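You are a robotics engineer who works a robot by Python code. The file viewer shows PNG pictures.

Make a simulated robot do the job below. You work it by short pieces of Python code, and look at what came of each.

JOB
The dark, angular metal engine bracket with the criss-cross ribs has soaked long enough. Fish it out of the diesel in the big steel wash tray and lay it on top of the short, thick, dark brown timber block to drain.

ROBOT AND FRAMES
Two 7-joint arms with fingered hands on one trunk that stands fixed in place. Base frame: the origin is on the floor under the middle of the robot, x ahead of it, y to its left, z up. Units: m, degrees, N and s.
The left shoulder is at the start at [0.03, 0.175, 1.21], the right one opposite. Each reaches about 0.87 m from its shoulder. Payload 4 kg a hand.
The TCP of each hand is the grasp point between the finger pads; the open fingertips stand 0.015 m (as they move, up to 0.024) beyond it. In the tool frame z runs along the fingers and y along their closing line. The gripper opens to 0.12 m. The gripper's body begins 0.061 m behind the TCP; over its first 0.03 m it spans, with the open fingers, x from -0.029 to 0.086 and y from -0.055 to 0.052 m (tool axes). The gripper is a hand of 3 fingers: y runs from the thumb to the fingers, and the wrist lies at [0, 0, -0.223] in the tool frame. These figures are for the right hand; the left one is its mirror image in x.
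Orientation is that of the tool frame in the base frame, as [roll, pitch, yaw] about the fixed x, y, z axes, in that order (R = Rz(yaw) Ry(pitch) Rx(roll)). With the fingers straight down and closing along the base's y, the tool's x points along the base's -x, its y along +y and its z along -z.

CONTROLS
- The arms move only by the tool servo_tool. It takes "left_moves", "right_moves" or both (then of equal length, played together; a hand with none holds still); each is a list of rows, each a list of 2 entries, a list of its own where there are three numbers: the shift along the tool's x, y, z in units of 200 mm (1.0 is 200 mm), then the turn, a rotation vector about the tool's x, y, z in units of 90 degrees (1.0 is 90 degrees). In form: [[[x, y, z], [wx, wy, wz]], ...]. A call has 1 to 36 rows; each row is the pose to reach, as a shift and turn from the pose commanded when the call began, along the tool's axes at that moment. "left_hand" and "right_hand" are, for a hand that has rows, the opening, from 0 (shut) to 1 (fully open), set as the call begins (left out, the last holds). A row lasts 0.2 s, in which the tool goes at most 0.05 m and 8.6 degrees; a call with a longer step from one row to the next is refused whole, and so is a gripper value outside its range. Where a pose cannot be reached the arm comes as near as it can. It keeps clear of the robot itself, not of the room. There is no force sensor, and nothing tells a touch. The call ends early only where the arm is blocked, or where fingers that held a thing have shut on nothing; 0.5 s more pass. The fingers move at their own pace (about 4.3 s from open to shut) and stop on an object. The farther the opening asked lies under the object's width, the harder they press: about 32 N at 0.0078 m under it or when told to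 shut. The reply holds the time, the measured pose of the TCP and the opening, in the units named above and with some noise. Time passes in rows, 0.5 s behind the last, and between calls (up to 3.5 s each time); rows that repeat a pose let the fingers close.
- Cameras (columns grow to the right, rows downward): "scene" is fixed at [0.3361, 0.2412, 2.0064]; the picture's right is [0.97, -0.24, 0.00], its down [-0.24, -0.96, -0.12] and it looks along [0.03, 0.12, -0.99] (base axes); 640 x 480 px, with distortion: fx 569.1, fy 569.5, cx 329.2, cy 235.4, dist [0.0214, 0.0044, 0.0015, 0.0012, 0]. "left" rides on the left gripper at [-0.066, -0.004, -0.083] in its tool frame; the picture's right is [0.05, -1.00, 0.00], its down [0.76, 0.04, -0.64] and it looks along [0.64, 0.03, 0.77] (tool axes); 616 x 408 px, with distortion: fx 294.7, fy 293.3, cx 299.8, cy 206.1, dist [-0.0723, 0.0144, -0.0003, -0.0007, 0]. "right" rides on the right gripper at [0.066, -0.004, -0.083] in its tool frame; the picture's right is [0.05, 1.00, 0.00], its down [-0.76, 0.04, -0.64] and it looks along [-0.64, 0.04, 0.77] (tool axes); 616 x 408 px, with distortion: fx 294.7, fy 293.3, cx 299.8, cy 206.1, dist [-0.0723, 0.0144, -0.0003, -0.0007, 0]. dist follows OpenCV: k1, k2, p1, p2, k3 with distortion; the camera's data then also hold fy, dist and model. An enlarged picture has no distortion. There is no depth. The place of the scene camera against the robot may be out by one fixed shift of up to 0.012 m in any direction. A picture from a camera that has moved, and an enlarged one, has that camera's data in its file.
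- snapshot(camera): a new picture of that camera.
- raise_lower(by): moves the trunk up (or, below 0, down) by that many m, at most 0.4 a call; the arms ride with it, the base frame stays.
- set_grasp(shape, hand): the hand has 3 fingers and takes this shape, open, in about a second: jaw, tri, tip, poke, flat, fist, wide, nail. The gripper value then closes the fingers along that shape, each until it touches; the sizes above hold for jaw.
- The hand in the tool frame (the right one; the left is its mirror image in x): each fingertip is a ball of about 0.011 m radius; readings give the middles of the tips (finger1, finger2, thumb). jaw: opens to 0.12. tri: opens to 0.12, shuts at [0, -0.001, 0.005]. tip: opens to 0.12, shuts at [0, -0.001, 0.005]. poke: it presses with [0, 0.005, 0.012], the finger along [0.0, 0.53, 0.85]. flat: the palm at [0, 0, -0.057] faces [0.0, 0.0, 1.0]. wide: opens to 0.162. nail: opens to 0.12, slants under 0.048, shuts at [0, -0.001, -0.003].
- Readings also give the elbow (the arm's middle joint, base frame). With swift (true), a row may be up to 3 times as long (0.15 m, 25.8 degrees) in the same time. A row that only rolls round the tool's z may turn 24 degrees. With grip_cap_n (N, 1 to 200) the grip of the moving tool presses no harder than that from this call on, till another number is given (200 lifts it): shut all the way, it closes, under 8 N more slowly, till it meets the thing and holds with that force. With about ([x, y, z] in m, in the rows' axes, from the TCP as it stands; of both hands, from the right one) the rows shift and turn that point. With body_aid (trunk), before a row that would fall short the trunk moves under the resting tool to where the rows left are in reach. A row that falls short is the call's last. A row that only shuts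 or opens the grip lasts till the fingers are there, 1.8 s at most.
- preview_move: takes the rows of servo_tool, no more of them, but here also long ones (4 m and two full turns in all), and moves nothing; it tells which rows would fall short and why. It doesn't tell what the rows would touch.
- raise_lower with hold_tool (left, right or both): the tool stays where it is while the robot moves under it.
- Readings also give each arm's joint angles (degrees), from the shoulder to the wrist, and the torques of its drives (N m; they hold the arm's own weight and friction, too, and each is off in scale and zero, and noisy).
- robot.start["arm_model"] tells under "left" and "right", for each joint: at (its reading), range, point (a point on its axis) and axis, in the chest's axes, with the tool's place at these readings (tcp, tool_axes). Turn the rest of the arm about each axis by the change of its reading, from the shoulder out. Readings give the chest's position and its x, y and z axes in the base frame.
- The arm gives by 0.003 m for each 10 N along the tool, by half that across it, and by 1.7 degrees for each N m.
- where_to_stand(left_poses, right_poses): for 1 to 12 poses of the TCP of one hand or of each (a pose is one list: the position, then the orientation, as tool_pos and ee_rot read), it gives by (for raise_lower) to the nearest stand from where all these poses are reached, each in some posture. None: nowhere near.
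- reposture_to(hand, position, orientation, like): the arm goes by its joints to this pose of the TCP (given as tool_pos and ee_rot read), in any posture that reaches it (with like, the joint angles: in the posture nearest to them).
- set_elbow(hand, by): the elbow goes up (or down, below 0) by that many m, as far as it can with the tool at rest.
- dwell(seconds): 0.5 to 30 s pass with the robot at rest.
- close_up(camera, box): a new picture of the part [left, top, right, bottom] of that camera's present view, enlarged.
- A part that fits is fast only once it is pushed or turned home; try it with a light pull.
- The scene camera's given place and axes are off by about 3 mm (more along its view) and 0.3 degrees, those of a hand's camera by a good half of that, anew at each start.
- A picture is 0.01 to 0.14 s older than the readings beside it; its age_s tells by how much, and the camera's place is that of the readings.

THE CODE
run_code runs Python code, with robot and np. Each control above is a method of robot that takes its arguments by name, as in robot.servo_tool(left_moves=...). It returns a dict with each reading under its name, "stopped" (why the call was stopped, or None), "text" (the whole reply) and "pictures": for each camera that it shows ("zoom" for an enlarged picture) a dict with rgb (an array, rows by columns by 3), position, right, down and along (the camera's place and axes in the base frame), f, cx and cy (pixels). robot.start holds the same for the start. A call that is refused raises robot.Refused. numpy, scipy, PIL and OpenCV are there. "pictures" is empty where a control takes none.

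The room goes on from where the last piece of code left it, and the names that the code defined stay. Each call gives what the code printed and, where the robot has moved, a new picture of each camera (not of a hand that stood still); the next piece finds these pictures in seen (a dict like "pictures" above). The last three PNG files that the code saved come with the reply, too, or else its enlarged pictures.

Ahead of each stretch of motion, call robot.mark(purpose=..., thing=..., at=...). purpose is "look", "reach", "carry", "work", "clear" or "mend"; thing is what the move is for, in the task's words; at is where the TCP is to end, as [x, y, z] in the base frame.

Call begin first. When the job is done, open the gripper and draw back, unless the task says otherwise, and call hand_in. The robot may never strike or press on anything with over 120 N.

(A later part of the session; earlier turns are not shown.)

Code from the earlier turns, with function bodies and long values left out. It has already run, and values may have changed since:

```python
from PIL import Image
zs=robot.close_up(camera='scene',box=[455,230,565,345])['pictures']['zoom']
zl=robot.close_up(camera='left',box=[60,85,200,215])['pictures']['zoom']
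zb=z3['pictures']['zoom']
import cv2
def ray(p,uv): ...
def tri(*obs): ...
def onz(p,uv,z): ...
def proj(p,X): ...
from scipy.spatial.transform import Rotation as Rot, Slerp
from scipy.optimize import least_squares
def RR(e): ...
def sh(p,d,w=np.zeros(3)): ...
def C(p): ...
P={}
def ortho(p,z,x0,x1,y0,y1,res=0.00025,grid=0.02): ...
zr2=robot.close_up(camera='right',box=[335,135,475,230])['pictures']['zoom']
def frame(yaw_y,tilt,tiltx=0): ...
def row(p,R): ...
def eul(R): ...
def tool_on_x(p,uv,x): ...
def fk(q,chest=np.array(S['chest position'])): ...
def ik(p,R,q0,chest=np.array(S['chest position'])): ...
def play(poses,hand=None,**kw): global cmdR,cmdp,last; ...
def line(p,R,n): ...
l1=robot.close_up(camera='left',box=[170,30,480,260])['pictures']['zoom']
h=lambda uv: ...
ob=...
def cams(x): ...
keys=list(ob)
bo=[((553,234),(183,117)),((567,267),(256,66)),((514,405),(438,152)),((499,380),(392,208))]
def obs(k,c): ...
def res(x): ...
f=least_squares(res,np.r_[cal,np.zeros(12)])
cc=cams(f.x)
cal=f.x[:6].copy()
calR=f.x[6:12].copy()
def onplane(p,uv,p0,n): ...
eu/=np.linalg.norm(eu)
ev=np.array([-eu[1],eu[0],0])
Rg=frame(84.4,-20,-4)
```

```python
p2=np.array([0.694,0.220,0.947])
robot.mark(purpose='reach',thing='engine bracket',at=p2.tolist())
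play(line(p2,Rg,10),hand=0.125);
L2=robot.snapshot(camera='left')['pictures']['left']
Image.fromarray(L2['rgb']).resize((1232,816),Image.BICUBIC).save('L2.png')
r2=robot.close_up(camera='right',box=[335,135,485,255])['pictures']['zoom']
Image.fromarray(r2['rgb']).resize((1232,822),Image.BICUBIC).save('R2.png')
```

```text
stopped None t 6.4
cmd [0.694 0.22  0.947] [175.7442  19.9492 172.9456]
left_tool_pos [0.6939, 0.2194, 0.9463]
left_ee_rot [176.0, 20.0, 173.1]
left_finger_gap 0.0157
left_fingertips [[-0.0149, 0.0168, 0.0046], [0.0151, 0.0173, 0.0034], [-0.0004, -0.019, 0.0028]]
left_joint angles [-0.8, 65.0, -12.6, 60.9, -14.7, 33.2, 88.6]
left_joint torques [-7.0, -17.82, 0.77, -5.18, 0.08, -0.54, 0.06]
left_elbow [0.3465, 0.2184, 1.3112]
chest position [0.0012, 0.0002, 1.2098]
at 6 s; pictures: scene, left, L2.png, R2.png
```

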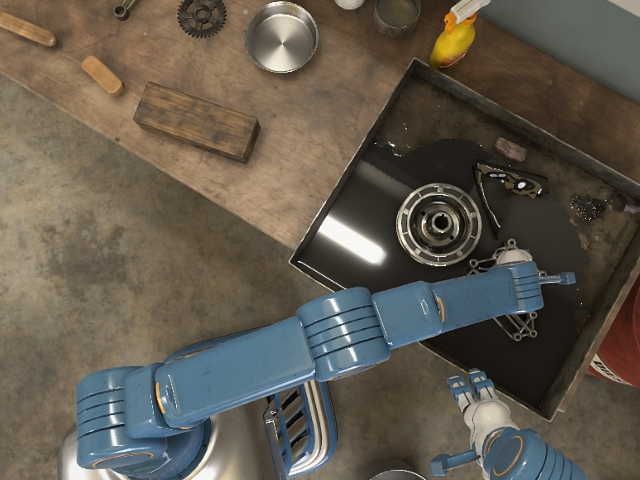

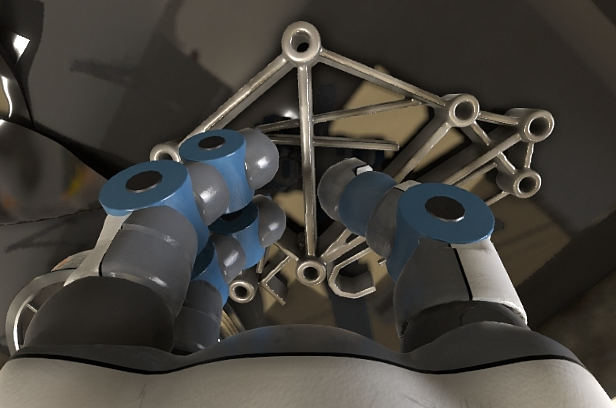

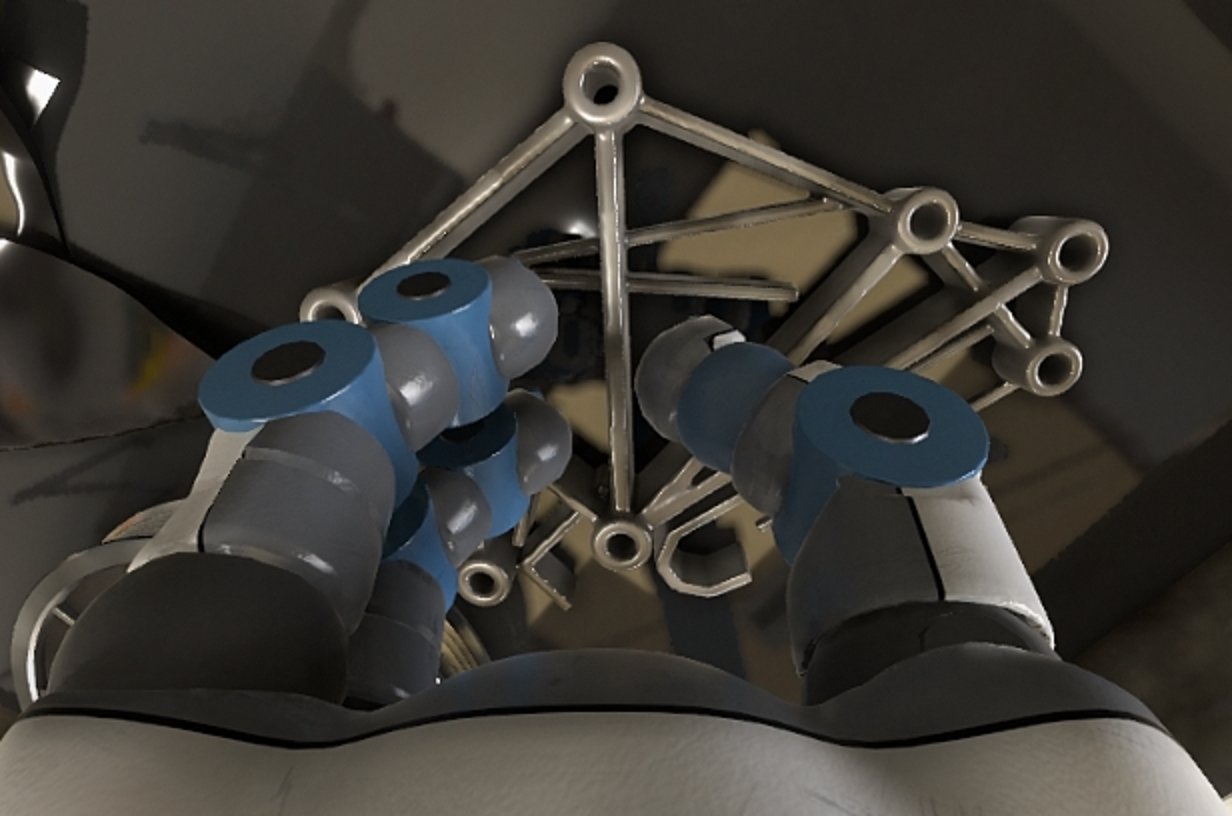

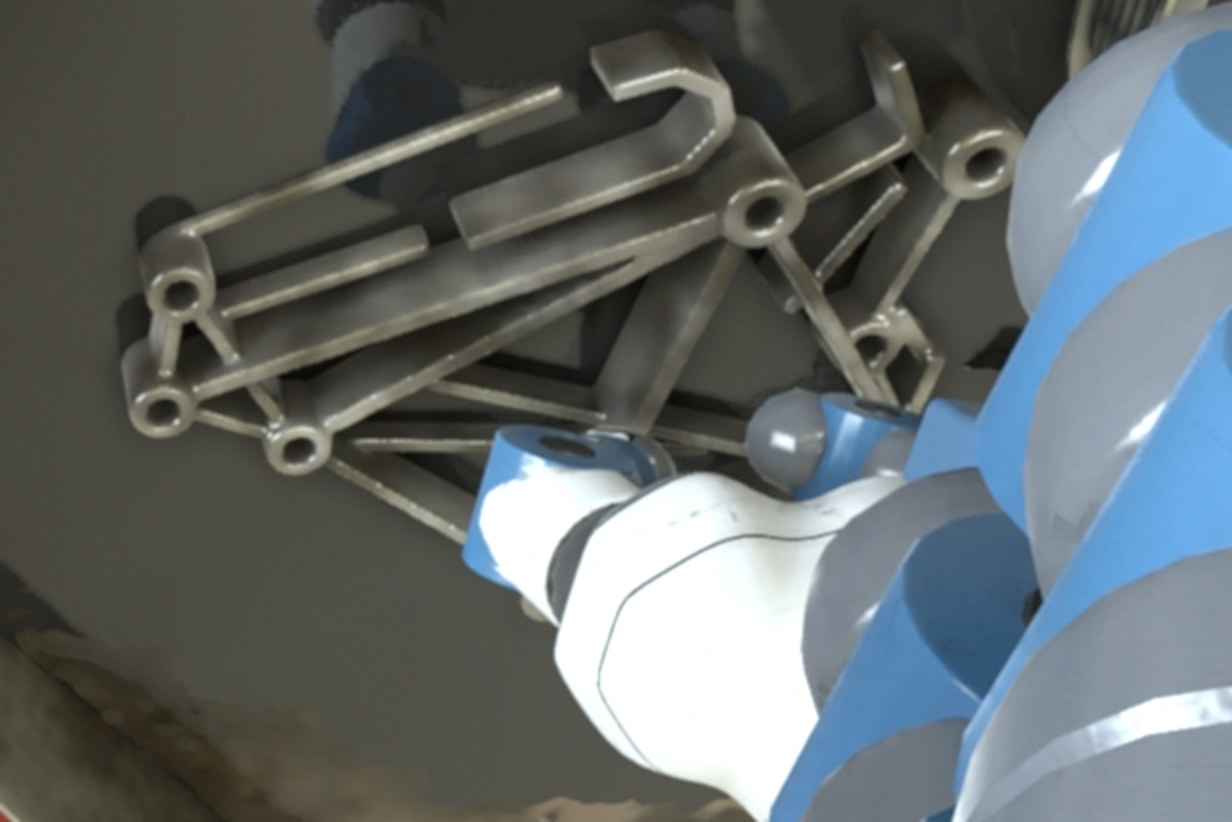

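```python
o2={'A':(622,545),'B':(602,78),'C':(929,219),'D':(1078,249),'E':(1057,370),'F':(483,584),'hook2':(751,580),'crossE':(798,295),'L':(525,566)}
for k,uv in o2.items():
    print(k,tri((L2,h(uv)),(l1,h(ob[k][2]))),P[k],onz(L2,h(uv),P[k][2]))
mp=np.array(last['left_tool_pos']);mR=RR(last['left_ee_rot'])
ft=np.array(last['left_fingertips'])@mR.T+mp
print(ft,proj(L2,ft)*2,proj(r2,ft)*2,proj(sh(r2,calR[:3],calR[3:]),ft)*2)
def tox(p,uv,x):
    o,d=ray(p,uv);o=mR.T@(o-mp);d=mR.T@d
    return o+d*(x-o[0])/d[0]
print(tox(L2,h((424,285)),-0.026),tox(L2,h((289,360)),-0.027),tox(L2,h((890,416)),-0.013))
```

```text
A (array([0.6395, 0.2252, 0.9121]), [0.0005, 0.0005]) [0.6401 0.2246 0.915 ] [0.6415 0.2253 0.915 ]
B (array([0.7481, 0.2136, 0.9302]), [0.0003, 0.0003]) [0.7508 0.2138 0.9122] [0.7513 0.2148 0.9122]
C (array([0.7125, 0.1426, 0.8978]), [0.0002, 0.0002]) [0.713  0.1447 0.907 ] [0.7135 0.1466 0.907 ]
D (array([0.7017, 0.1088, 0.9012]), [0.0002, 0.0002]) [0.7023 0.1114 0.9086] [0.7031 0.1138 0.9086]
E (array([0.6722, 0.1103, 0.9007]), [0.0003, 0.0003]) [0.6731 0.1114 0.9049] [0.6735 0.1133 0.9049]
F (array([0.6286, 0.2676, 0.9098]), [0.0003, 0.0003]) [0.6285 0.2671 0.9113] [0.6297 0.2672 0.9113]
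hook2 (array([0.6184, 0.1909, 0.903 ]), [0.0004, 0.0004]) [0.6193 0.1905 0.9059] [0.6206 0.1916 0.9059]
crossE (array([0.6962, 0.1713, 0.8859]), [0.0004, 0.0004]) [0.6978 0.1729 0.8992] [0.6985 0.1746 0.8992]
L (array([0.6272, 0.2572, 0.9001]), [0.0003, 0.0003]) [0.6279 0.2558 0.9038] [0.6298 0.2563 0.9038]
[[0.711  0.2345 0.9482]
 [0.6827 0.2384 0.9391]
 [0.6934 0.2006 0.9426]] [[505.801  311.2048]
 [525.3863 442.6851]
 [710.1035 375.7938]] [[738.7522 574.9833]
 [788.4652 446.9868]
 [600.2847 489.011 ]] [[748.4508 581.0804]
 [798.167  452.6502]
 [609.1956 495.1741]]
[-0.026   0.0262 -0.0056] [-0.027   0.0383 -0.0256] [-0.013  -0.0386 -0.0246]
at 6 s; pictures: none, as the robot has not moved
```

```python
Q={k:P[k]+np.array([0.0007,0.0005,0]) for k in P}
ribs={'AG':(Q['A'],Q['G'],0.912),'AC':(Q['A'],Q['C'],0.909),'AD':(Q['A'],Q['D'],0.911),'GB':(Q['G'],Q['B'],0.911),'cr':(Q['cross'],Q['crossE'],0.899),'BC':(Q['B'],Q['C'],0.908)}
def spheres(g):
    o=(g-0.0157)/2;out=[]
    for nm,ch in(('far',[[-0.015,0.017+o,0.0045],[-0.015,0.0262+o*.8,-0.0056],[-0.015,0.0383+o*.4,-0.0256]]),('near',[[0.015,0.017+o,0.0045],[0.015,0.0262+o*.8,-0.0056],[0.015,0.0383+o*.4,-0.0256]]),('thumb',[[0,-0.019-o,0.003],[0,-0.029-o*.7,-0.011],[0,-0.0386-o*.4,-0.0246]])):
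        ch=np.array(ch)
        for i in range(2):
            for t in np.linspace(0,1,6): out.append((nm,ch[i]*(1-t)+ch[i+1]*t,0.011+0.0007*(i+t)))
    return out
def lowest(u,R,g):
    p=Q['A']+eu*u+ev*0.0005;best=(-1,'')
    for nm,c,r in spheres(g):
        w=R@c;xy=p[:2]+w[:2]
        best=max(best,(0.888+r-w[2],nm+' floor'))
        for k,(a,b,top) in ribs.items():
            d=b[:2]-a[:2];t=np.clip((xy-a[:2])@d/(d@d),0,1);dist=max(0,np.linalg.norm(xy-a[:2]-t*d)-0.002)
            if dist<r: best=max(best,(top+np.sqrt(r*r-dist*dist)-w[2],nm+' '+k))
    return best
for ty in(-8,-14,-20):
  for tx in(-4,-10):
    R=frame(84.4,ty,tx)
    for u in(0.046,0.05,0.053,0.056,0.06):
        z,w=lowest(u,R,0.0157)
        tips=np.array([[-0.015,0.012,0.0055],[0.015,0.012,0.0055],[0,-0.014,0.003]])@R.T
        print(ty,tx,u,round(z,4),w,'depth far,near,thumb',((0.912-z-tips[:,2])*1000).round(1))
```

```text
-8 -4 0.046 0.9232 near AG depth far,near,thumb [-8.7 -4.5 -7.2]
-8 -4 0.05 0.9191 near AG depth far,near,thumb [-4.6 -0.4 -3.1]
-8 -4 0.053 0.916 near AG depth far,near,thumb [-1.5  2.7 -0.1]
-8 -4 0.056 0.9129 near AG depth far,near,thumb [1.6 5.8 3. ]
-8 -4 0.06 0.914 thumb cr depth far,near,thumb [0.5 4.7 2. ]
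-8 -10 0.046 0.9218 near AG depth far,near,thumb [-8.6 -4.5 -4.4]
-8 -10 0.05 0.9169 near AG depth far,near,thumb [-3.7  0.4  0.5]
-8 -10 0.053 0.9131 near AG depth far,near,thumb [0.1 4.3 4.3]
-8 -10 0.056 0.914 thumb cr depth far,near,thumb [-0.8  3.3  3.3]
-8 -10 0.06 0.9159 thumb cr depth far,near,thumb [-2.7  1.4  1.4]
-14 -4 0.046 0.9241 near AG depth far,near,thumb [-11.3  -4.   -8.2]
-14 -4 0.05 0.9204 near AG depth far,near,thumb [-7.6 -0.3 -4.6]
-14 -4 0.053 0.9178 near AG depth far,near,thumb [-4.9  2.3 -1.9]
-14 -4 0.056 0.915 near AG depth far,near,thumb [-2.1  5.1  0.9]
-14 -4 0.06 0.914 thumb cr depth far,near,thumb [-1.1  6.1  1.9]
-14 -10 0.046 0.9226 near AG depth far,near,thumb [-11.   -3.9  -5.3]
-14 -10 0.05 0.9183 near AG depth far,near,thumb [-6.7  0.5 -1. ]
-14 -10 0.053 0.915 near AG depth far,near,thumb [-3.4  3.8  2.3]
-14 -10 0.056 0.9142 thumb cr depth far,near,thumb [-2.6  4.5  3.1]
-14 -10 0.06 0.9159 thumb cr depth far,near,thumb [-4.3  2.8  1.4]
-20 -4 0.046 0.925 near AG depth far,near,thumb [-13.8  -3.6  -9.2]
-20 -4 0.05 0.9218 near AG depth far,near,thumb [-10.6  -0.4  -6. ]
-20 -4 0.053 0.9194 near AG depth far,near,thumb [-8.2  2.1 -3.6]
-20 -4 0.056 0.9169 near AG depth far,near,thumb [-5.7  4.6 -1.1]
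-20 -4 0.06 0.914 thumb cr depth far,near,thumb [-2.8  7.5  1.8]
-20 -10 0.046 0.9234 near AG depth far,near,thumb [-13.4  -3.3  -6.2]
-20 -10 0.05 0.9195 near AG depth far,near,thumb [-9.6  0.5 -2.3]
-20 -10 0.053 0.9167 near AG depth far,near,thumb [-6.8  3.3  0.5]
-20 -10 0.056 0.9143 thumb cr depth far,near,thumb [-4.4  5.8  2.9]
-20 -10 0.06 0.9159 thumb cr depth far,near,thumb [-5.9  4.2  1.3]
at 6 s; pictures: none, as the robot has not moved
```

```python
for yaw in(84.4,79):
 for ty in(-10,-13):
  for tx in(-2,-5,-8):
    R=frame(yaw,ty,tx)
    for u in(0.051,0.053,0.055,0.057):
        o=[]
        for g in(0.0157,0.004):
            z,w=lowest(u,R,g)
            tips=np.array([[-0.015,0.012,0.0055],[0.015,0.012,0.0055],[0,-0.014,0.003]])@R.T
            o+=[round(z,4),w,((0.912-z-tips[:,2])*1000).round(1)]
        print(yaw,ty,tx,u,*o)
for ty in(-8,-10,-12,-14):
    R=frame(82,ty,-5);p=Q['A']+eu*0.055;p[2]=0.911
    q,e=ik(p,R,np.array(last['left_joint angles']));print(ty,q,e,np.linalg.norm(p-0.223*R[:,2]-[0.0306,0.175,1.21]))
    print(robot.preview_move(left_moves=[row(p,R)])['text'].split('\n')[0])
```

```text
84.4 -10 -2 0.051 0.9194 near AG [-5.   0.2 -3.9] 0.9156 near AG [-1.2  4.  -0.1]
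84.4 -10 -2 0.053 0.9175 near AG [-3.1  2.1 -2.1] 0.9131 near AG [1.2 6.5 2.3]
84.4 -10 -2 0.055 0.9157 near AG [-1.3  3.9 -0.2] 0.9114 far cr [3.  8.2 4. ]
84.4 -10 -2 0.057 0.9134 near AG [1.  6.2 2. ] 0.9117 thumb cr [2.7 7.9 3.8]
84.4 -10 -5 0.051 0.9182 near AG [-4.4  0.8 -2. ] 0.9143 near AG [-0.5  4.7  1.9]
84.4 -10 -5 0.053 0.9162 near AG [-2.4  2.8  0. ] 0.9117 near AG [2.1 7.3 4.5]
84.4 -10 -5 0.055 0.9141 near AG [-0.4  4.8  2. ] 0.9108 far cr [2.9 8.1 5.3]
84.4 -10 -5 0.057 0.9132 thumb cr [0.6 5.8 3. ] 0.9123 thumb cr [1.4 6.6 3.8]
84.4 -10 -8 0.051 0.9169 near AG [-3.8  1.3 -0.1] 0.9129 near AG [0.2 5.4 4. ]
84.4 -10 -8 0.053 0.9147 near AG [-1.6  3.6  2.2] 0.9103 far cr [2.9 8.  6.6]
84.4 -10 -8 0.055 0.9126 thumb cr [0.5 5.6 4.2] 0.9113 thumb cr [1.8 6.9 5.6]
84.4 -10 -8 0.057 0.9141 thumb cr [-1.   4.2  2.8] 0.913 thumb cr [0.1 5.3 3.9]
84.4 -13 -2 0.051 0.9201 near AG [-6.6  0.2 -4.7] 0.9165 near AG [-3.   3.8 -1.1]
84.4 -13 -2 0.053 0.9184 near AG [-4.8  1.9 -3. ] 0.9142 near AG [-0.7  6.1  1.2]
84.4 -13 -2 0.055 0.9166 near AG [-3.1  3.7 -1.2] 0.9122 near AG [1.3 8.1 3.2]
84.4 -13 -2 0.057 0.9145 near AG [-0.9  5.8  0.9] 0.9117 thumb cr [1.8 8.6 3.7]
84.4 -13 -5 0.051 0.919 near AG [-6.   0.7 -2.8] 0.9153 near AG [-2.3  4.4  0.9]
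84.4 -13 -5 0.053 0.917 near AG [-4.1  2.6 -0.9] 0.9128 near AG [0.1 6.8 3.3]
84.4 -13 -5 0.055 0.9151 near AG [-2.2  4.5  1. ] 0.9108 thumb cr [2.1 8.8 5.3]
84.4 -13 -5 0.057 0.9132 thumb cr [-0.3  6.4  2.9] 0.9124 thumb cr [0.5 7.3 3.7]
84.4 -13 -8 0.051 0.9177 near AG [-5.4  1.2 -0.9] 0.914 near AG [-1.7  5.   2.9]
84.4 -13 -8 0.053 0.9156 near AG [-3.4  3.3  1.2] 0.9114 near AG [0.9 7.6 5.5]
84.4 -13 -8 0.055 0.9135 near AG [-1.3  5.4  3.3] 0.9115 thumb cr [0.8 7.5 5.4]
84.4 -13 -8 0.057 0.9142 thumb cr [-1.9  4.8  2.7] 0.913 thumb cr [-0.8  5.9  3.8]
79 -10 -2 0.051 0.9184 near AG [-4.   1.2 -2.9] 0.9147 near AG [-0.3  4.9  0.7]
79 -10 -2 0.053 0.9164 near AG [-2.   3.2 -0.9] 0.9119 near AG [2.5 7.7 3.5]
79 -10 -2 0.055 0.9144 near AG [0.  5.2 1.1] 0.9113 far cr [3.1 8.3 4.2]
79 -10 -2 0.057 0.9113 near AG [3.1 8.3 4.2] 0.9107 thumb cr [3.6 8.9 4.7]
79 -10 -5 0.051 0.9172 near AG [-3.4  1.8 -1. ] 0.9134 near AG [0.3 5.5 2.8]
79 -10 -5 0.053 0.915 near AG [-1.2  4.   1.2] 0.9108 far cr [2.9 8.1 5.3]
79 -10 -5 0.055 0.9128 near AG [1.  6.2 3.4] 0.9107 far cr [3.1 8.3 5.5]
79 -10 -5 0.057 0.9119 thumb cr [1.8 7.  4.3] 0.9114 thumb cr [2.3 7.5 4.7]
79 -10 -8 0.051 0.9159 near AG [-2.8  2.4  1. ] 0.912 near AG [1.1 6.2 4.8]
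79 -10 -8 0.053 0.9135 near AG [-0.4  4.8  3.4] 0.9103 far cr [2.9 8.  6.6]
79 -10 -8 0.055 0.9111 near AG [2.  7.2 5.8] 0.9101 far cr [3.  8.2 6.8]
79 -10 -8 0.057 0.9129 thumb cr [0.2 5.4 4. ] 0.9121 thumb cr [1.  6.2 4.8]
79 -13 -2 0.051 0.9191 near AG [-5.5  1.2 -3.7] 0.9157 near AG [-2.2  4.6 -0.3]
79 -13 -2 0.053 0.9172 near AG [-3.7  3.1 -1.8] 0.9131 near AG [0.4 7.2 2.3]
79 -13 -2 0.055 0.9154 near AG [-1.8  4.9  0. ] 0.9111 near AG [2.5 9.2 4.3]
79 -13 -2 0.057 0.9125 near AG [1.1 7.8 2.9] 0.9108 thumb cr [2.7 9.5 4.6]
79 -13 -5 0.051 0.9179 near AG [-5.   1.7 -1.8] 0.9145 near AG [-1.5  5.2  1.7]
79 -13 -5 0.053 0.9159 near AG [-2.9  3.8  0.3] 0.9116 near AG [1.3 8.1 4.5]
79 -13 -5 0.055 0.9138 near AG [-0.9  5.8  2.3] 0.9098 far cr [3.1 9.8 6.3]
79 -13 -5 0.057 0.912 thumb cr [0.9 7.6 4.1] 0.9115 thumb cr [1.4 8.1 4.6]
79 -13 -8 0.051 0.9167 near AG [-4.4  2.3  0.2] 0.9131 near AG [-0.8  5.8  3.7]
79 -13 -8 0.053 0.9145 near AG [-2.2  4.5  2.4] 0.91 near AG [2.3 8.9 6.8]
79 -13 -8 0.055 0.9122 near AG [0.1 6.7 4.6] 0.91 thumb cr [2.3 8.9 6.8]
79 -13 -8 0.057 0.913 thumb cr [-0.7  6.   3.9] 0.9122 thumb cr [0.1 6.8 4.7]
-8 [  2.2119  81.9353 -11.4812  29.4922 -13.72    59.1105  83.3812] 0.008956944390584549 0.6371322952008902
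every row is in reach
-10 [  1.6878  78.6057 -11.6163  36.8664 -14.05    53.1936  84.2076] 0.004976586789704946 0.6298124540596042
every row is in reach
-12 [  1.3499  76.1632 -11.7329  42.4122 -14.374   48.1716  84.8313] 0.0031825581205357015 0.6225891198737892
every row is in reach
-14 [  1.1083  74.1891 -11.8546  47.0219 -14.7003  43.5922  85.3605] 0.002065586259384207 0.6154746445329932
every row is in reach
at 6 s; pictures: scene
```

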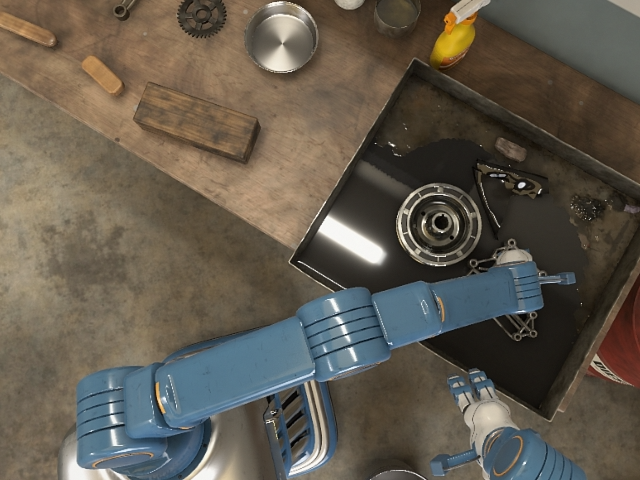

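```python
Rg=frame(82.5,-11,-5);pg=Q['A']+eu*0.0555+ev*0.001;pg[2]=0.914
robot.mark(purpose='reach',thing='engine bracket',at=pg.tolist())
play(line(pg,Rg,7));
def look(n):
    L=robot.snapshot(camera='left')['pictures']['left']
    Image.fromarray(L['rgb']).resize((1232,816),Image.BICUBIC).save('L%d.png'%n)
    return L
L3=look(3)
r3=robot.close_up(camera='right',box=[335,135,485,255])['pictures']['zoom']
Image.fromarray(r3['rgb']).resize((1232,822),Image.BICUBIC).save('R3.png')
```

```text
stopped None t 8.3
cmd [0.6961 0.2207 0.914 ] [174.9069  10.9576 171.5294]
left_tool_pos [0.695, 0.2192, 0.9174]
left_ee_rot [175.2, 11.4, 171.5]
left_finger_gap 0.015
left_fingertips [[-0.0149, 0.0168, 0.0046], [0.0146, 0.0166, 0.005], [0.0004, -0.0177, 0.0033]]
left_joint angles [1.2, 75.9, -11.7, 41.5, -14.0, 50.0, 84.9]
left_joint torques [-4.93, -14.78, -0.37, -3.59, -0.1, -0.12, 0.05]
left_elbow [0.3617, 0.2046, 1.2478]
chest position [-0.0008, -0.0021, 1.2109]
at 8 s; pictures: scene, left, L3.png, R3.png
```

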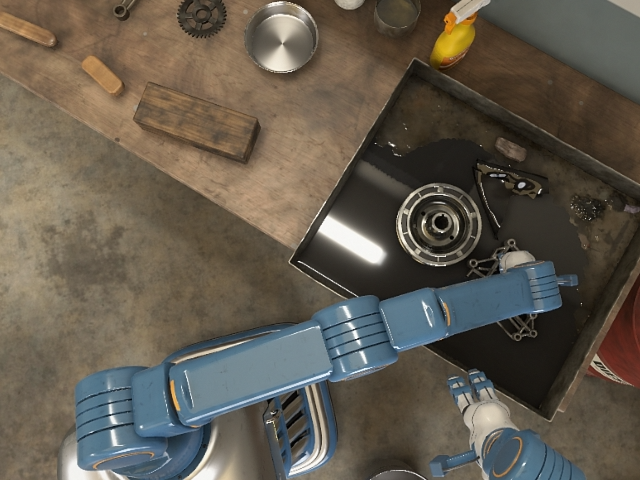

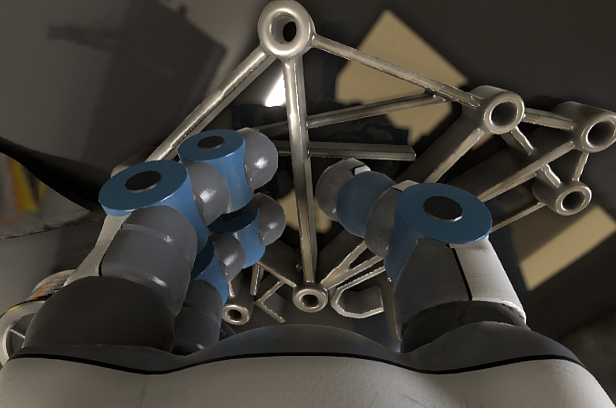

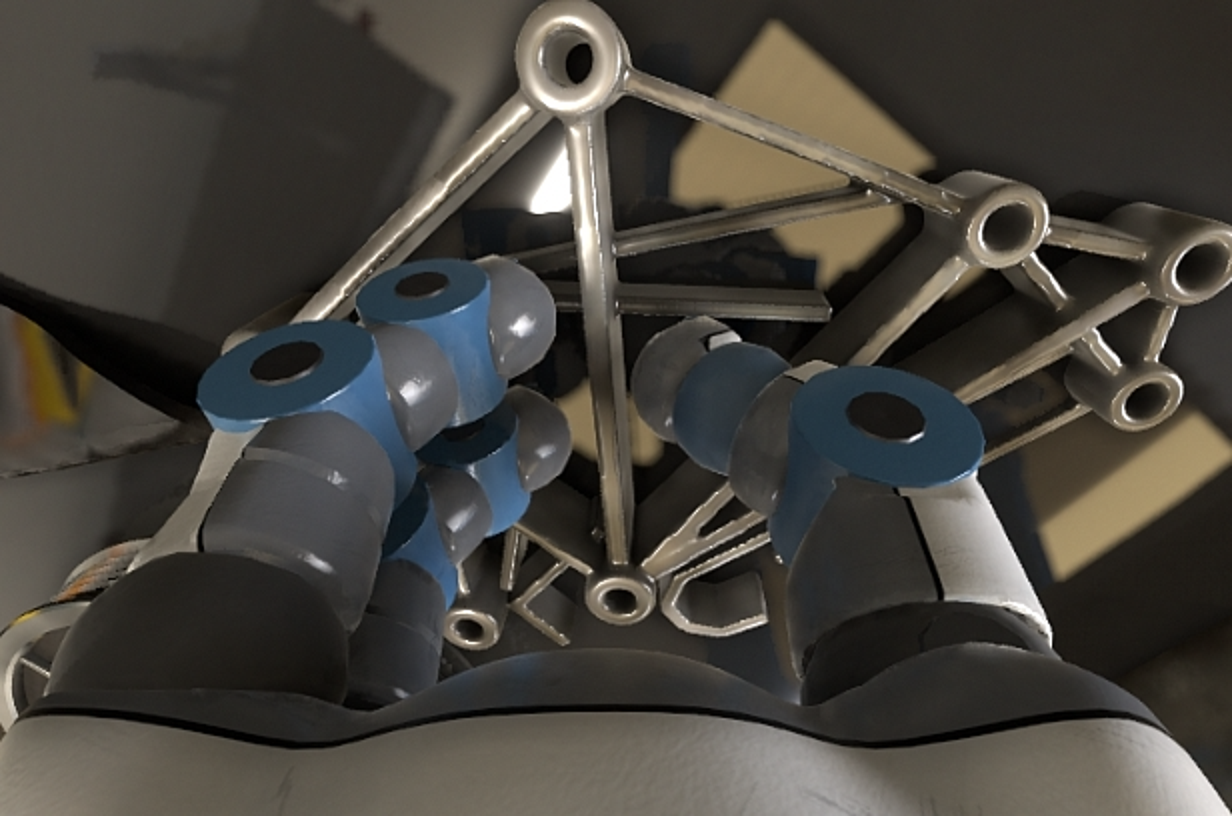

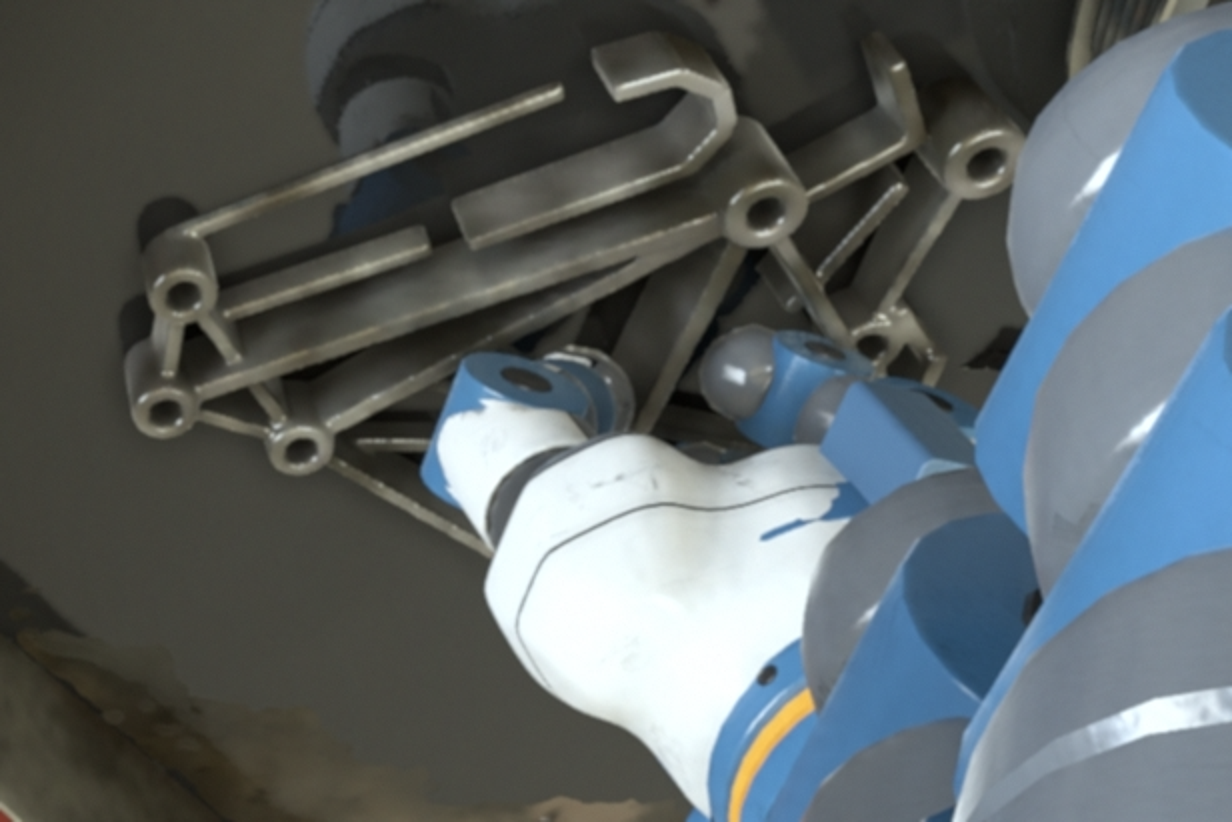

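```python
def pnp(L,o,x0=np.zeros(6)):
    ks=list(o);X=np.array([P[k] for k in ks]);uv=np.array([h(o[k]) for k in ks]);c=np.array([0.68,0.2,0.91])
    def T(x,X): return (X-c)@Rot.from_rotvec(x[3:]).as_matrix().T+c+x[:3]
    f=least_squares(lambda x:(proj(L,T(x,X))-uv).ravel(),x0)
    print('pose',f.x[:3],np.degrees(f.x[3:]),'rms',np.sqrt(np.mean(f.fun**2)))
    Rm=Rot.from_rotvec(f.x[3:]).as_matrix()
    return f.x,(lambda X:T(f.x,X)),(lambda Y:(Y-c-f.x[:3])@Rm+c)
def tips_in(inv):
    mp=np.array(last['left_tool_pos']);mR=RR(last['left_ee_rot'])
    ft=inv(np.array(last['left_fingertips'])@mR.T+mp)
    print('u,v,depth mm\n',np.c_[(ft-P['A'])@eu,(ft-P['A'])@ev,0.912-ft[:,2]]*1000)
o3={'A':(620,599),'B':(565,53),'C':(1006,226),'D':(1200,264),'E':(1150,401),'F':(472,631),'hook2':(766,622),'crossE':(831,314),'L':(511,605)}
x3,fw,inv=pnp(L3,o3);tips_in(inv)
pnp(L2,o2);
mp=np.array(last['left_tool_pos']);mR=RR(last['left_ee_rot'])
ft=np.array(last['left_fingertips'])@mR.T+mp
print(ft,proj(L3,ft)*2,proj(sh(r3,calR[:3],calR[3:]),ft)*2)
print(tri((L3,h((526,440))),(sh(r3,calR[:3],calR[3:]),h((746,372)))))
print(L3['position'],mp+mR@[-0.066,-0.004,-0.083])
```

```text
pose [-0.0009  0.0012 -0.0025] [-0.4203  0.3033 -0.0307] rms 0.9425155452138969
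u,v,depth mm
 [[ 72.2509  15.1139  -8.1463]
 [ 43.4726  16.4649  -1.7874]
 [ 55.853  -18.5448  -3.2242]]
pose [ 0.0005  0.0011 -0.0017] [-0.0784  0.2266 -0.0588] rms 0.5091982116541501
[[0.7126 0.2339 0.9172]
 [0.6841 0.238  0.911 ]
 [0.693  0.2019 0.9126]] [[497.5766 317.1425]
 [522.6418 440.7748]
 [695.8949 383.3522]] [[696.5406 493.5145]
 [747.8533 377.5902]
 [577.3852 407.1576]]
(array([0.6835, 0.2378, 0.9096]), [0.0, 0.0])
[0.7416 0.2017 1.0114] [0.7413 0.2012 1.0112]
at 8 s; pictures: none, as the robot has not moved
```

```python
for nm,a,b,uvs in(('AG','A','G',[(885,335),(940,425),(1000,530)]),('AC','A','C',[(650,350),(500,430),(330,525)]),('AD','A','D',[(700,305),(450,385),(200,472)]),('GB','G','B',[(680,712),(800,678),(950,635)]),('BC','B','C',[(520,710),(430,657),(330,600)])):
    d=P[b]-P[a];n=np.array([-d[1],d[0],0]);n/=np.linalg.norm(n)
    print(nm,[onplane(cc[1],h(uv),P[a],n)[2].round(4) for uv in uvs])
rb={'AG':('A','G',0.912),'AC':('A','C',0.909),'AD':('A','D',0.911),'GB':('G','B',0.911),'cr':('cross','crossE',0.899),'AB':('A','B',0.912)}
for f_ in('far','near','thumb'):
    out={}
    for k,(a,b,top) in rb.items():
        a=P[a];b=P[b];m=9
        for nm,c,r in spheres(0.015):
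            if nm!=f_:continue
            w=inv(mp+mR@c);d=b[:2]-a[:2];t=np.clip((w[:2]-a[:2])@d/(d@d),0,1);dist=max(0,np.linalg.norm(w[:2]-a[:2]-t*d)-0.002)
            m=min(m,np.hypot(dist,max(0,w[2]-top))-r)
        out[k]=round(m*1000,1)
    print(f_,out)
robot.close_up(camera='right',box=[385,160,460,215]);
robot.close_up(camera='left',box=[190,150,400,300]);
```

```text
AG [np.float64(0.8969), np.float64(0.904), np.float64(0.8869)]
AC [np.float64(0.9074), np.float64(0.9061), np.float64(0.9056)]
AD [np.float64(0.9102), np.float64(0.9074), np.float64(0.9064)]
GB [np.float64(0.909), np.float64(0.9103), np.float64(0.9117)]
BC [np.float64(0.9085), np.float64(0.9065), np.float64(0.9051)]
far {'AG': np.float64(27.4), 'AC': np.float64(47.6), 'AD': np.float64(55.8), 'GB': np.float64(12.1), 'cr': np.float64(10.4), 'AB': np.float64(4.4)}
near {'AG': np.float64(5.3), 'AC': np.float64(28.4), 'AD': np.float64(31.9), 'GB': np.float64(31.5), 'cr': np.float64(16.6), 'AB': np.float64(3.7)}
thumb {'AG': np.float64(41.7), 'AC': np.float64(9.1), 'AD': np.float64(18.2), 'GB': np.float64(43.5), 'cr': np.float64(6.8), 'AB': np.float64(6.9)}
at 8 s; pictures: 041_zoom.png, 042_zoom.png
```

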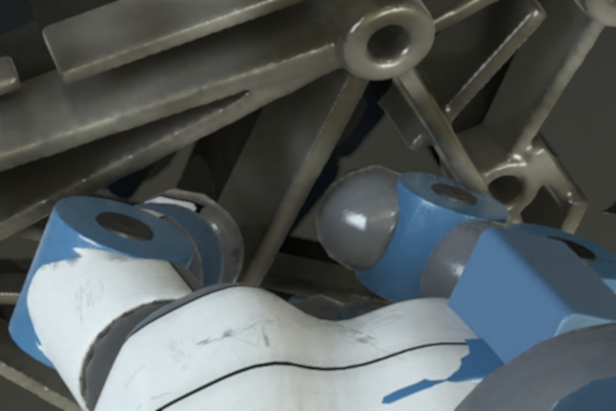

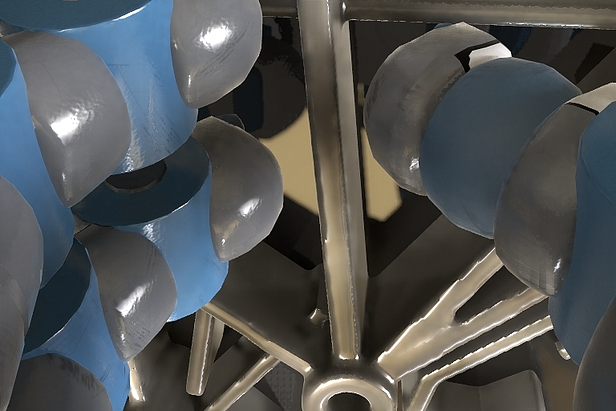

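```python
print(last['text'])
sn=robot.snapshot(camera='scene');print(sn['text'],sn.keys())
q=np.array(last['left_joint angles']);print(fk(q)[0],fk(q,np.array(last['chest position']))[0])
def jac(q):
    p0,R0,_=fk(q);J=[]
    for i in range(7):
        d=np.zeros(7);d[i]=0.01;p,R,_=fk(q+d);J.append(np.r_[p-p0,Rot.from_matrix(R@R0.T).as_rotvec()]/np.radians(0.01))
    return np.array(J)
print(jac(q))
a=cv2.cvtColor(r2['rgb'],cv2.COLOR_RGB2GRAY);b=cv2.cvtColor(r3['rgb'],cv2.COLOR_RGB2GRAY)
p0=np.array([[380,105],[80,205],[90,147],[148,225],[492,83],[305,45]],np.float32)
print(cv2.calcOpticalFlowPyrLK(a,b,p0,None)[0]-p0)
```

```text
time_s: 8.3
left_tool_pos: [0.695, 0.2192, 0.9174]
left_ee_rot: [175.2, 11.4, 171.5]
left_finger_gap: 0.015
left_shape: jaw
left_fingertips: [[-0.0149, 0.0168, 0.0046], [0.0146, 0.0166, 0.005], [0.0004, -0.0177, 0.0033]]
left_joint angles: [1.2, 75.9, -11.7, 41.5, -14.0, 50.0, 84.9]
left_joint torques: [-4.93, -14.78, -0.37, -3.59, -0.1, -0.12, 0.05]
left_elbow: [0.3617, 0.2046, 1.2478]
right_tool_pos: [0.5027, 0.0353, 1.1746]
right_ee_rot: [-179.9, 0.0, 180.0]
right_finger_gap: 0.12
right_shape: jaw
right_fingertips: [[0.0148, 0.0697, 0.0053], [-0.0154, 0.0697, 0.005], [0.0, -0.0718, 0.0039]]
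right_joint angles: [-23.2, 43.3, 9.5, 75.4, -24.6, 74.1, -49.8]
right_joint torques: [-4.47, -9.82, 3.49, -5.07, 0.22, 0.02, -0.08]
right_elbow: [0.2589, -0.1492, 1.4494]
left joints allow a turn about the tool's z of: [270.0, -100.0]
trunk travel left (down, up): [-0.272, 0.268]
chest position: [-0.0008, -0.0021, 1.2109]
chest axes: [[1.0, 0.0002, 0.0002], [-0.0002, 1.0, 0.0004], [-0.0002, -0.0004, 1.0]]
taken dict_keys(['stopped', 'text', 'taken', 'pictures'])
[0.6953 0.2195 0.9182] [0.6936 0.2172 0.9193]
[[-0.1418  0.6245 -0.228  -0.0003  0.3429  0.9394]
 [-0.2589 -0.234  -0.6253 -0.0208  0.9392 -0.3428]
 [ 0.0398 -0.4306  0.0253 -0.9696 -0.1026 -0.2221]
 [-0.3243 -0.0734 -0.3301 -0.0699  0.9861 -0.1505]
 [-0.0077 -0.17   -0.0109 -0.8816  0.0096  0.4719]
 [-0.2176  0.0128 -0.0454  0.0452  0.9969  0.0641]
 [ 0.      0.0001  0.     -0.2068 -0.0535  0.9769]]
[[ 0.5534  0.2848]
 [ 1.0767  0.3343]
 [ 1.146   0.3423]
 [ 1.3201 -0.1341]
 [ 0.3685  0.1067]
 [ 0.7648  0.3052]]
at 8 s; pictures: none, as the robot has not moved
```

```python
robot.mark(purpose='reach',thing='engine bracket',at=(pg-[0,0,0.002]).tolist())
play(line(pg-[0,0,0.002],Rg,4),hand=0.04,grip_cap_n=10);
L4=look(4)
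```

```text
stopped None t 9.9
cmd [0.6961 0.2207 0.912 ] [174.9069  10.9576 171.5294]
left_tool_pos [0.6947, 0.22, 0.915]
left_ee_rot [175.0, 11.2, 171.6]
left_finger_gap 0.0081
left_fingertips [[-0.0146, 0.0124, 0.0032], [0.015, 0.011, 0.0029], [0.0001, -0.0124, 0.0003]]
left_joint angles [1.3, 76.5, -11.9, 41.0, -14.0, 50.0, 85.1]
left_joint torques [-6.73, -16.79, 0.01, -5.02, 0.07, -0.45, 0.09]
left_elbow [0.3617, 0.2029, 1.2467]
chest position [-0.0004, -0.0018, 1.2109]
at 10 s; pictures: scene, left, L4.png
```

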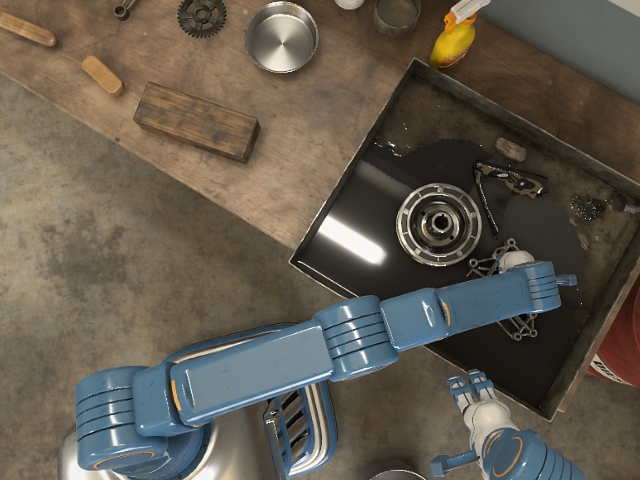

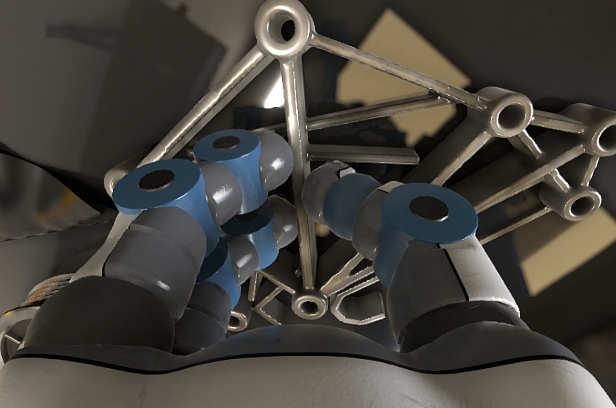

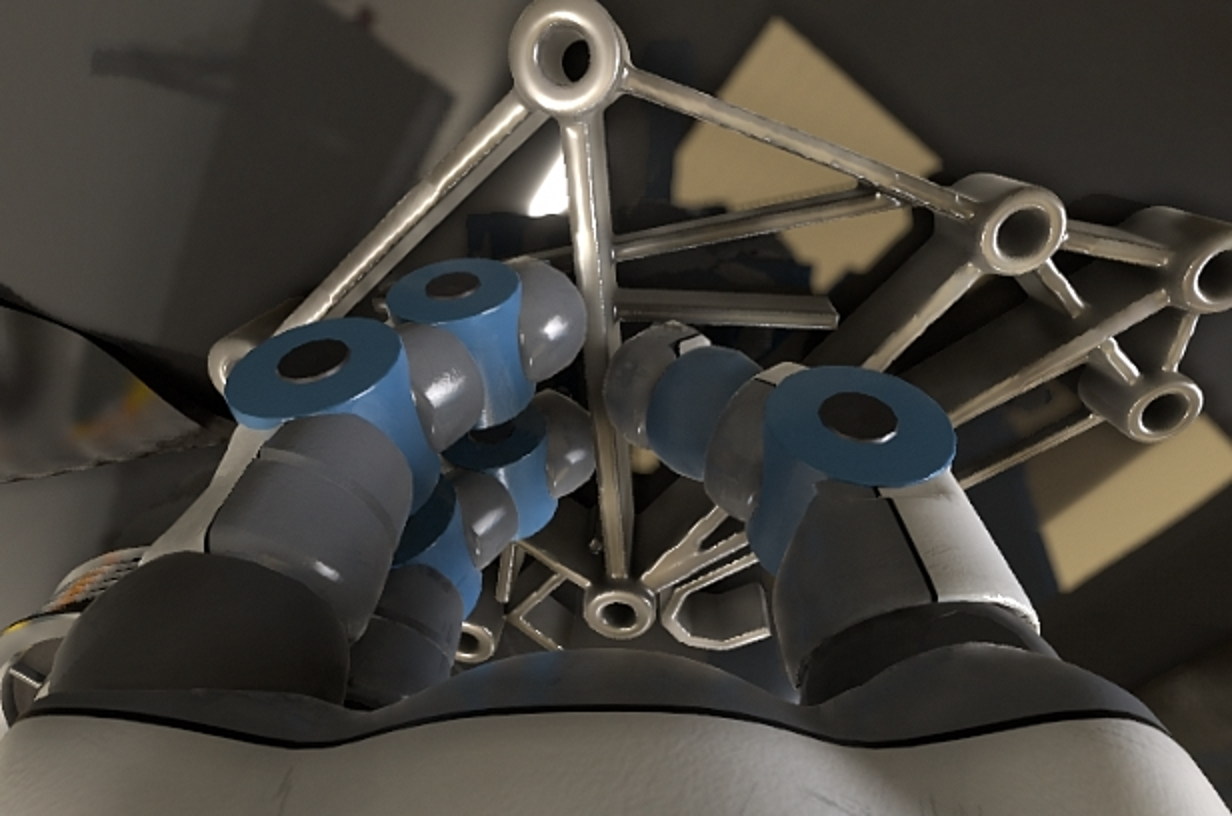

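```python
o4={'A':(618,613),'B':(561,48),'C':(1023,231),'E':(1167,410),'hook2':(772,635),'crossE':(838,321),'L':(508,617)}
x4,fw,inv=pnp(L4,o4);tips_in(inv)
print(L4['position'],L3['position'])
mp=np.array(last['left_tool_pos']);mR=RR(last['left_ee_rot'])
print(mp+mR@[-0.066,-0.004,-0.083])
robot.close_up(camera='right',box=[385,160,460,215]);
robot.close_up(camera='left',box=[220,120,380,260]);
```

```text
pose [-0.0011  0.002  -0.0021] [-0.1682 -0.0229  0.028 ] rms 0.8225461221752585
u,v,depth mm
 [[ 71.4897  10.6571  -5.9335]
 [ 42.3806  10.7125  -0.3776]
 [ 55.6931 -13.5331  -3.7329]]
[0.7411 0.2023 1.0068] [0.7416 0.2017 1.0114]
[0.7413 0.2018 1.0086]
at 10 s; pictures: 047_zoom.png, 048_zoom.png
```

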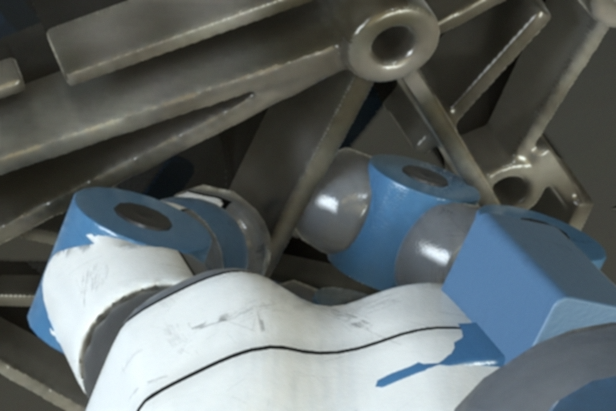

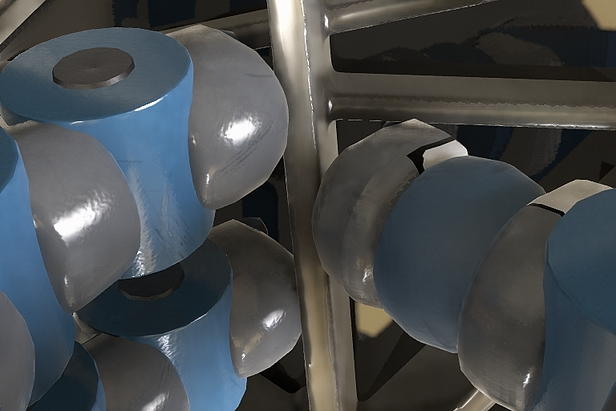

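```python
pg2=pg+np.array([-0.0005,0.0005,-0.0075])
robot.mark(purpose='reach',thing='engine bracket',at=pg2.tolist())
play(line(pg2,Rg,4));
L5=look(5)
def tcp_of(L): return np.array(L['position'])-RR(last['left_ee_rot'])@[-0.066,-0.004,-0.083]
print('settled',tcp_of(L5))
r5=robot.close_up(camera='right',box=[385,160,460,215])['pictures']['zoom'];Image.fromarray(r5['rgb']).save('R5.png')
```

```text
stopped None t 10.8
cmd [0.6956 0.2212 0.9065] [174.9069  10.9576 171.5294]
left_tool_pos [0.6946, 0.2202, 0.9145]
left_ee_rot [174.8, 11.2, 171.6]
left_finger_gap 0.0074
left_fingertips [[-0.0155, 0.0109, 0.0035], [0.015, 0.011, 0.0029], [0.0001, -0.0124, 0.0003]]
left_joint angles [1.2, 76.7, -12.1, 40.7, -14.1, 50.0, 85.3]
left_joint torques [-5.04, -11.54, -0.11, -2.83, 0.15, -0.09, 0.05]
left_elbow [0.3608, 0.2039, 1.2471]
chest position [-0.0012, -0.002, 1.2109]
settled [0.6948 0.2206 0.9139]
at 11 s; pictures: scene, L5.png, R5.png
```

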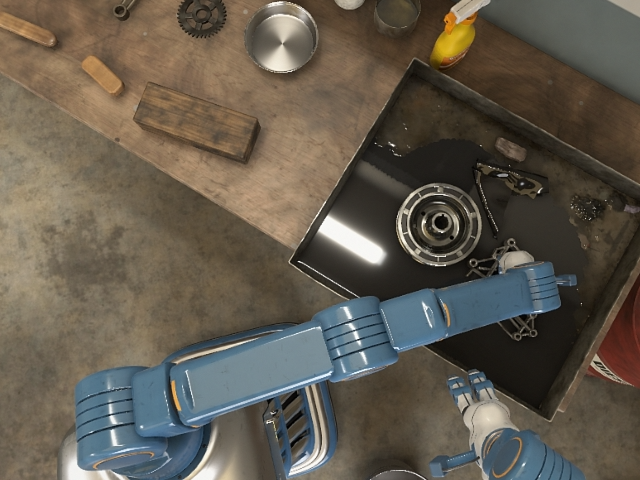

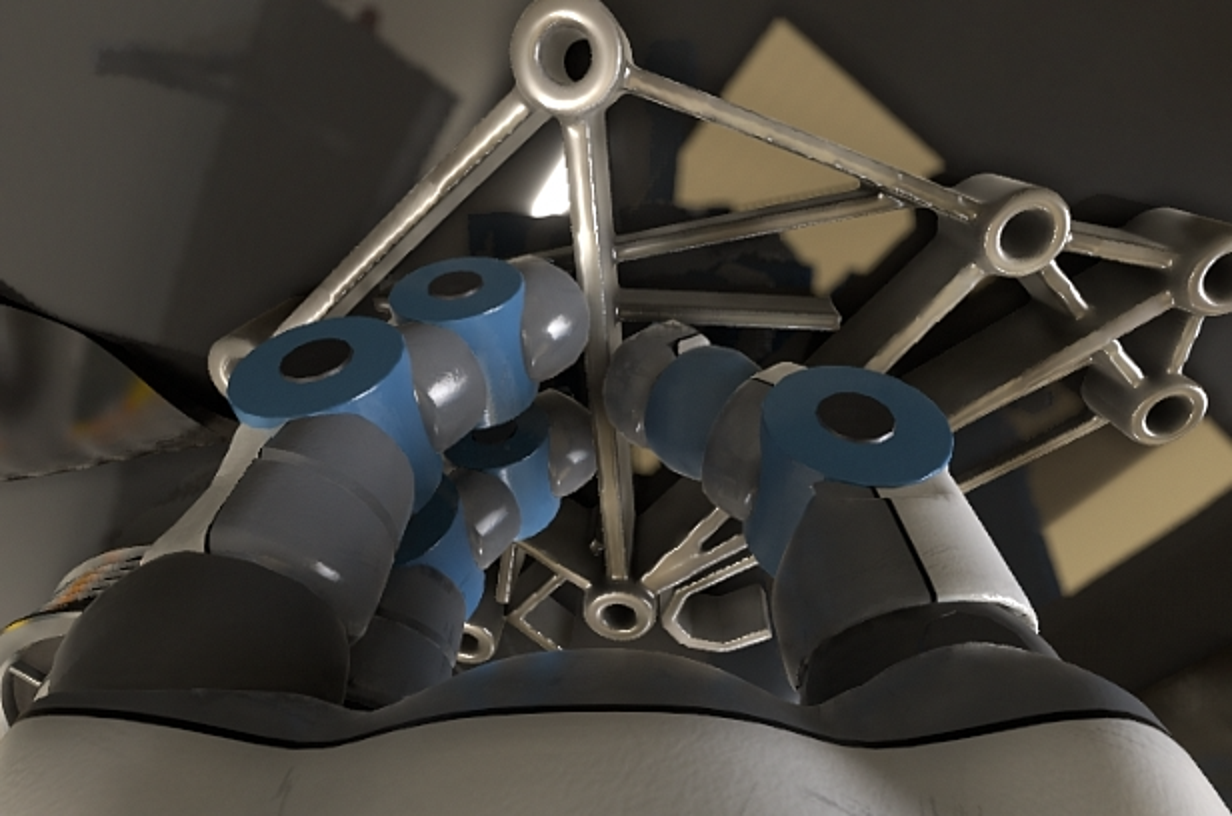

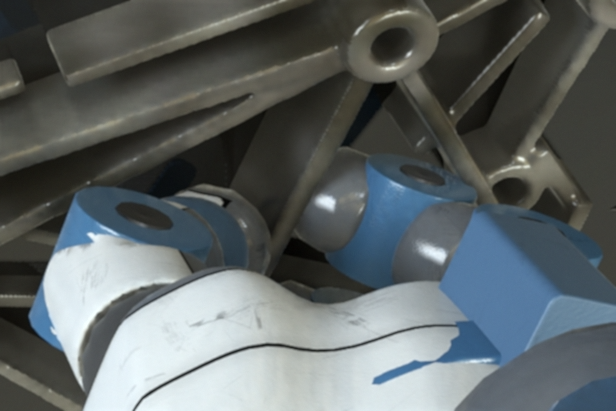

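```python
Rg=frame(80,-10,-9)
pg3=np.array([0.6945,0.2212,0.909])
robot.mark(purpose='reach',thing='engine bracket',at=pg3.tolist())
play(line(pg3,Rg,5),hand=0.102);
L6=look(6)
print('settled',tcp_of(L6))
r6=robot.close_up(camera='right',box=[385,160,460,215])['pictures']['zoom'];Image.fromarray(r6['rgb']).save('R6.png')
```

```text
stopped None t 12.3
cmd [0.6945 0.2212 0.909 ] [170.8635   9.8756 168.42  ]
left_tool_pos [0.6937, 0.2207, 0.9127]
left_ee_rot [170.8, 10.2, 168.3]
left_finger_gap 0.0113
left_fingertips [[-0.0151, 0.0127, 0.0022], [0.0145, 0.0128, 0.0042], [-0.0001, -0.0144, 0.0018]]
left_joint angles [-0.7, 77.1, -14.3, 41.5, -16.3, 49.8, 85.5]
left_joint torques [-6.33, -13.75, 0.32, -3.72, 0.2, 0.33, 0.01]
left_elbow [0.3625, 0.1929, 1.2477]
chest position [-0.0003, -0.0018, 1.2109]
settled [0.6945 0.2214 0.9125]
at 12 s; pictures: scene, left, L6.png, R6.png
```

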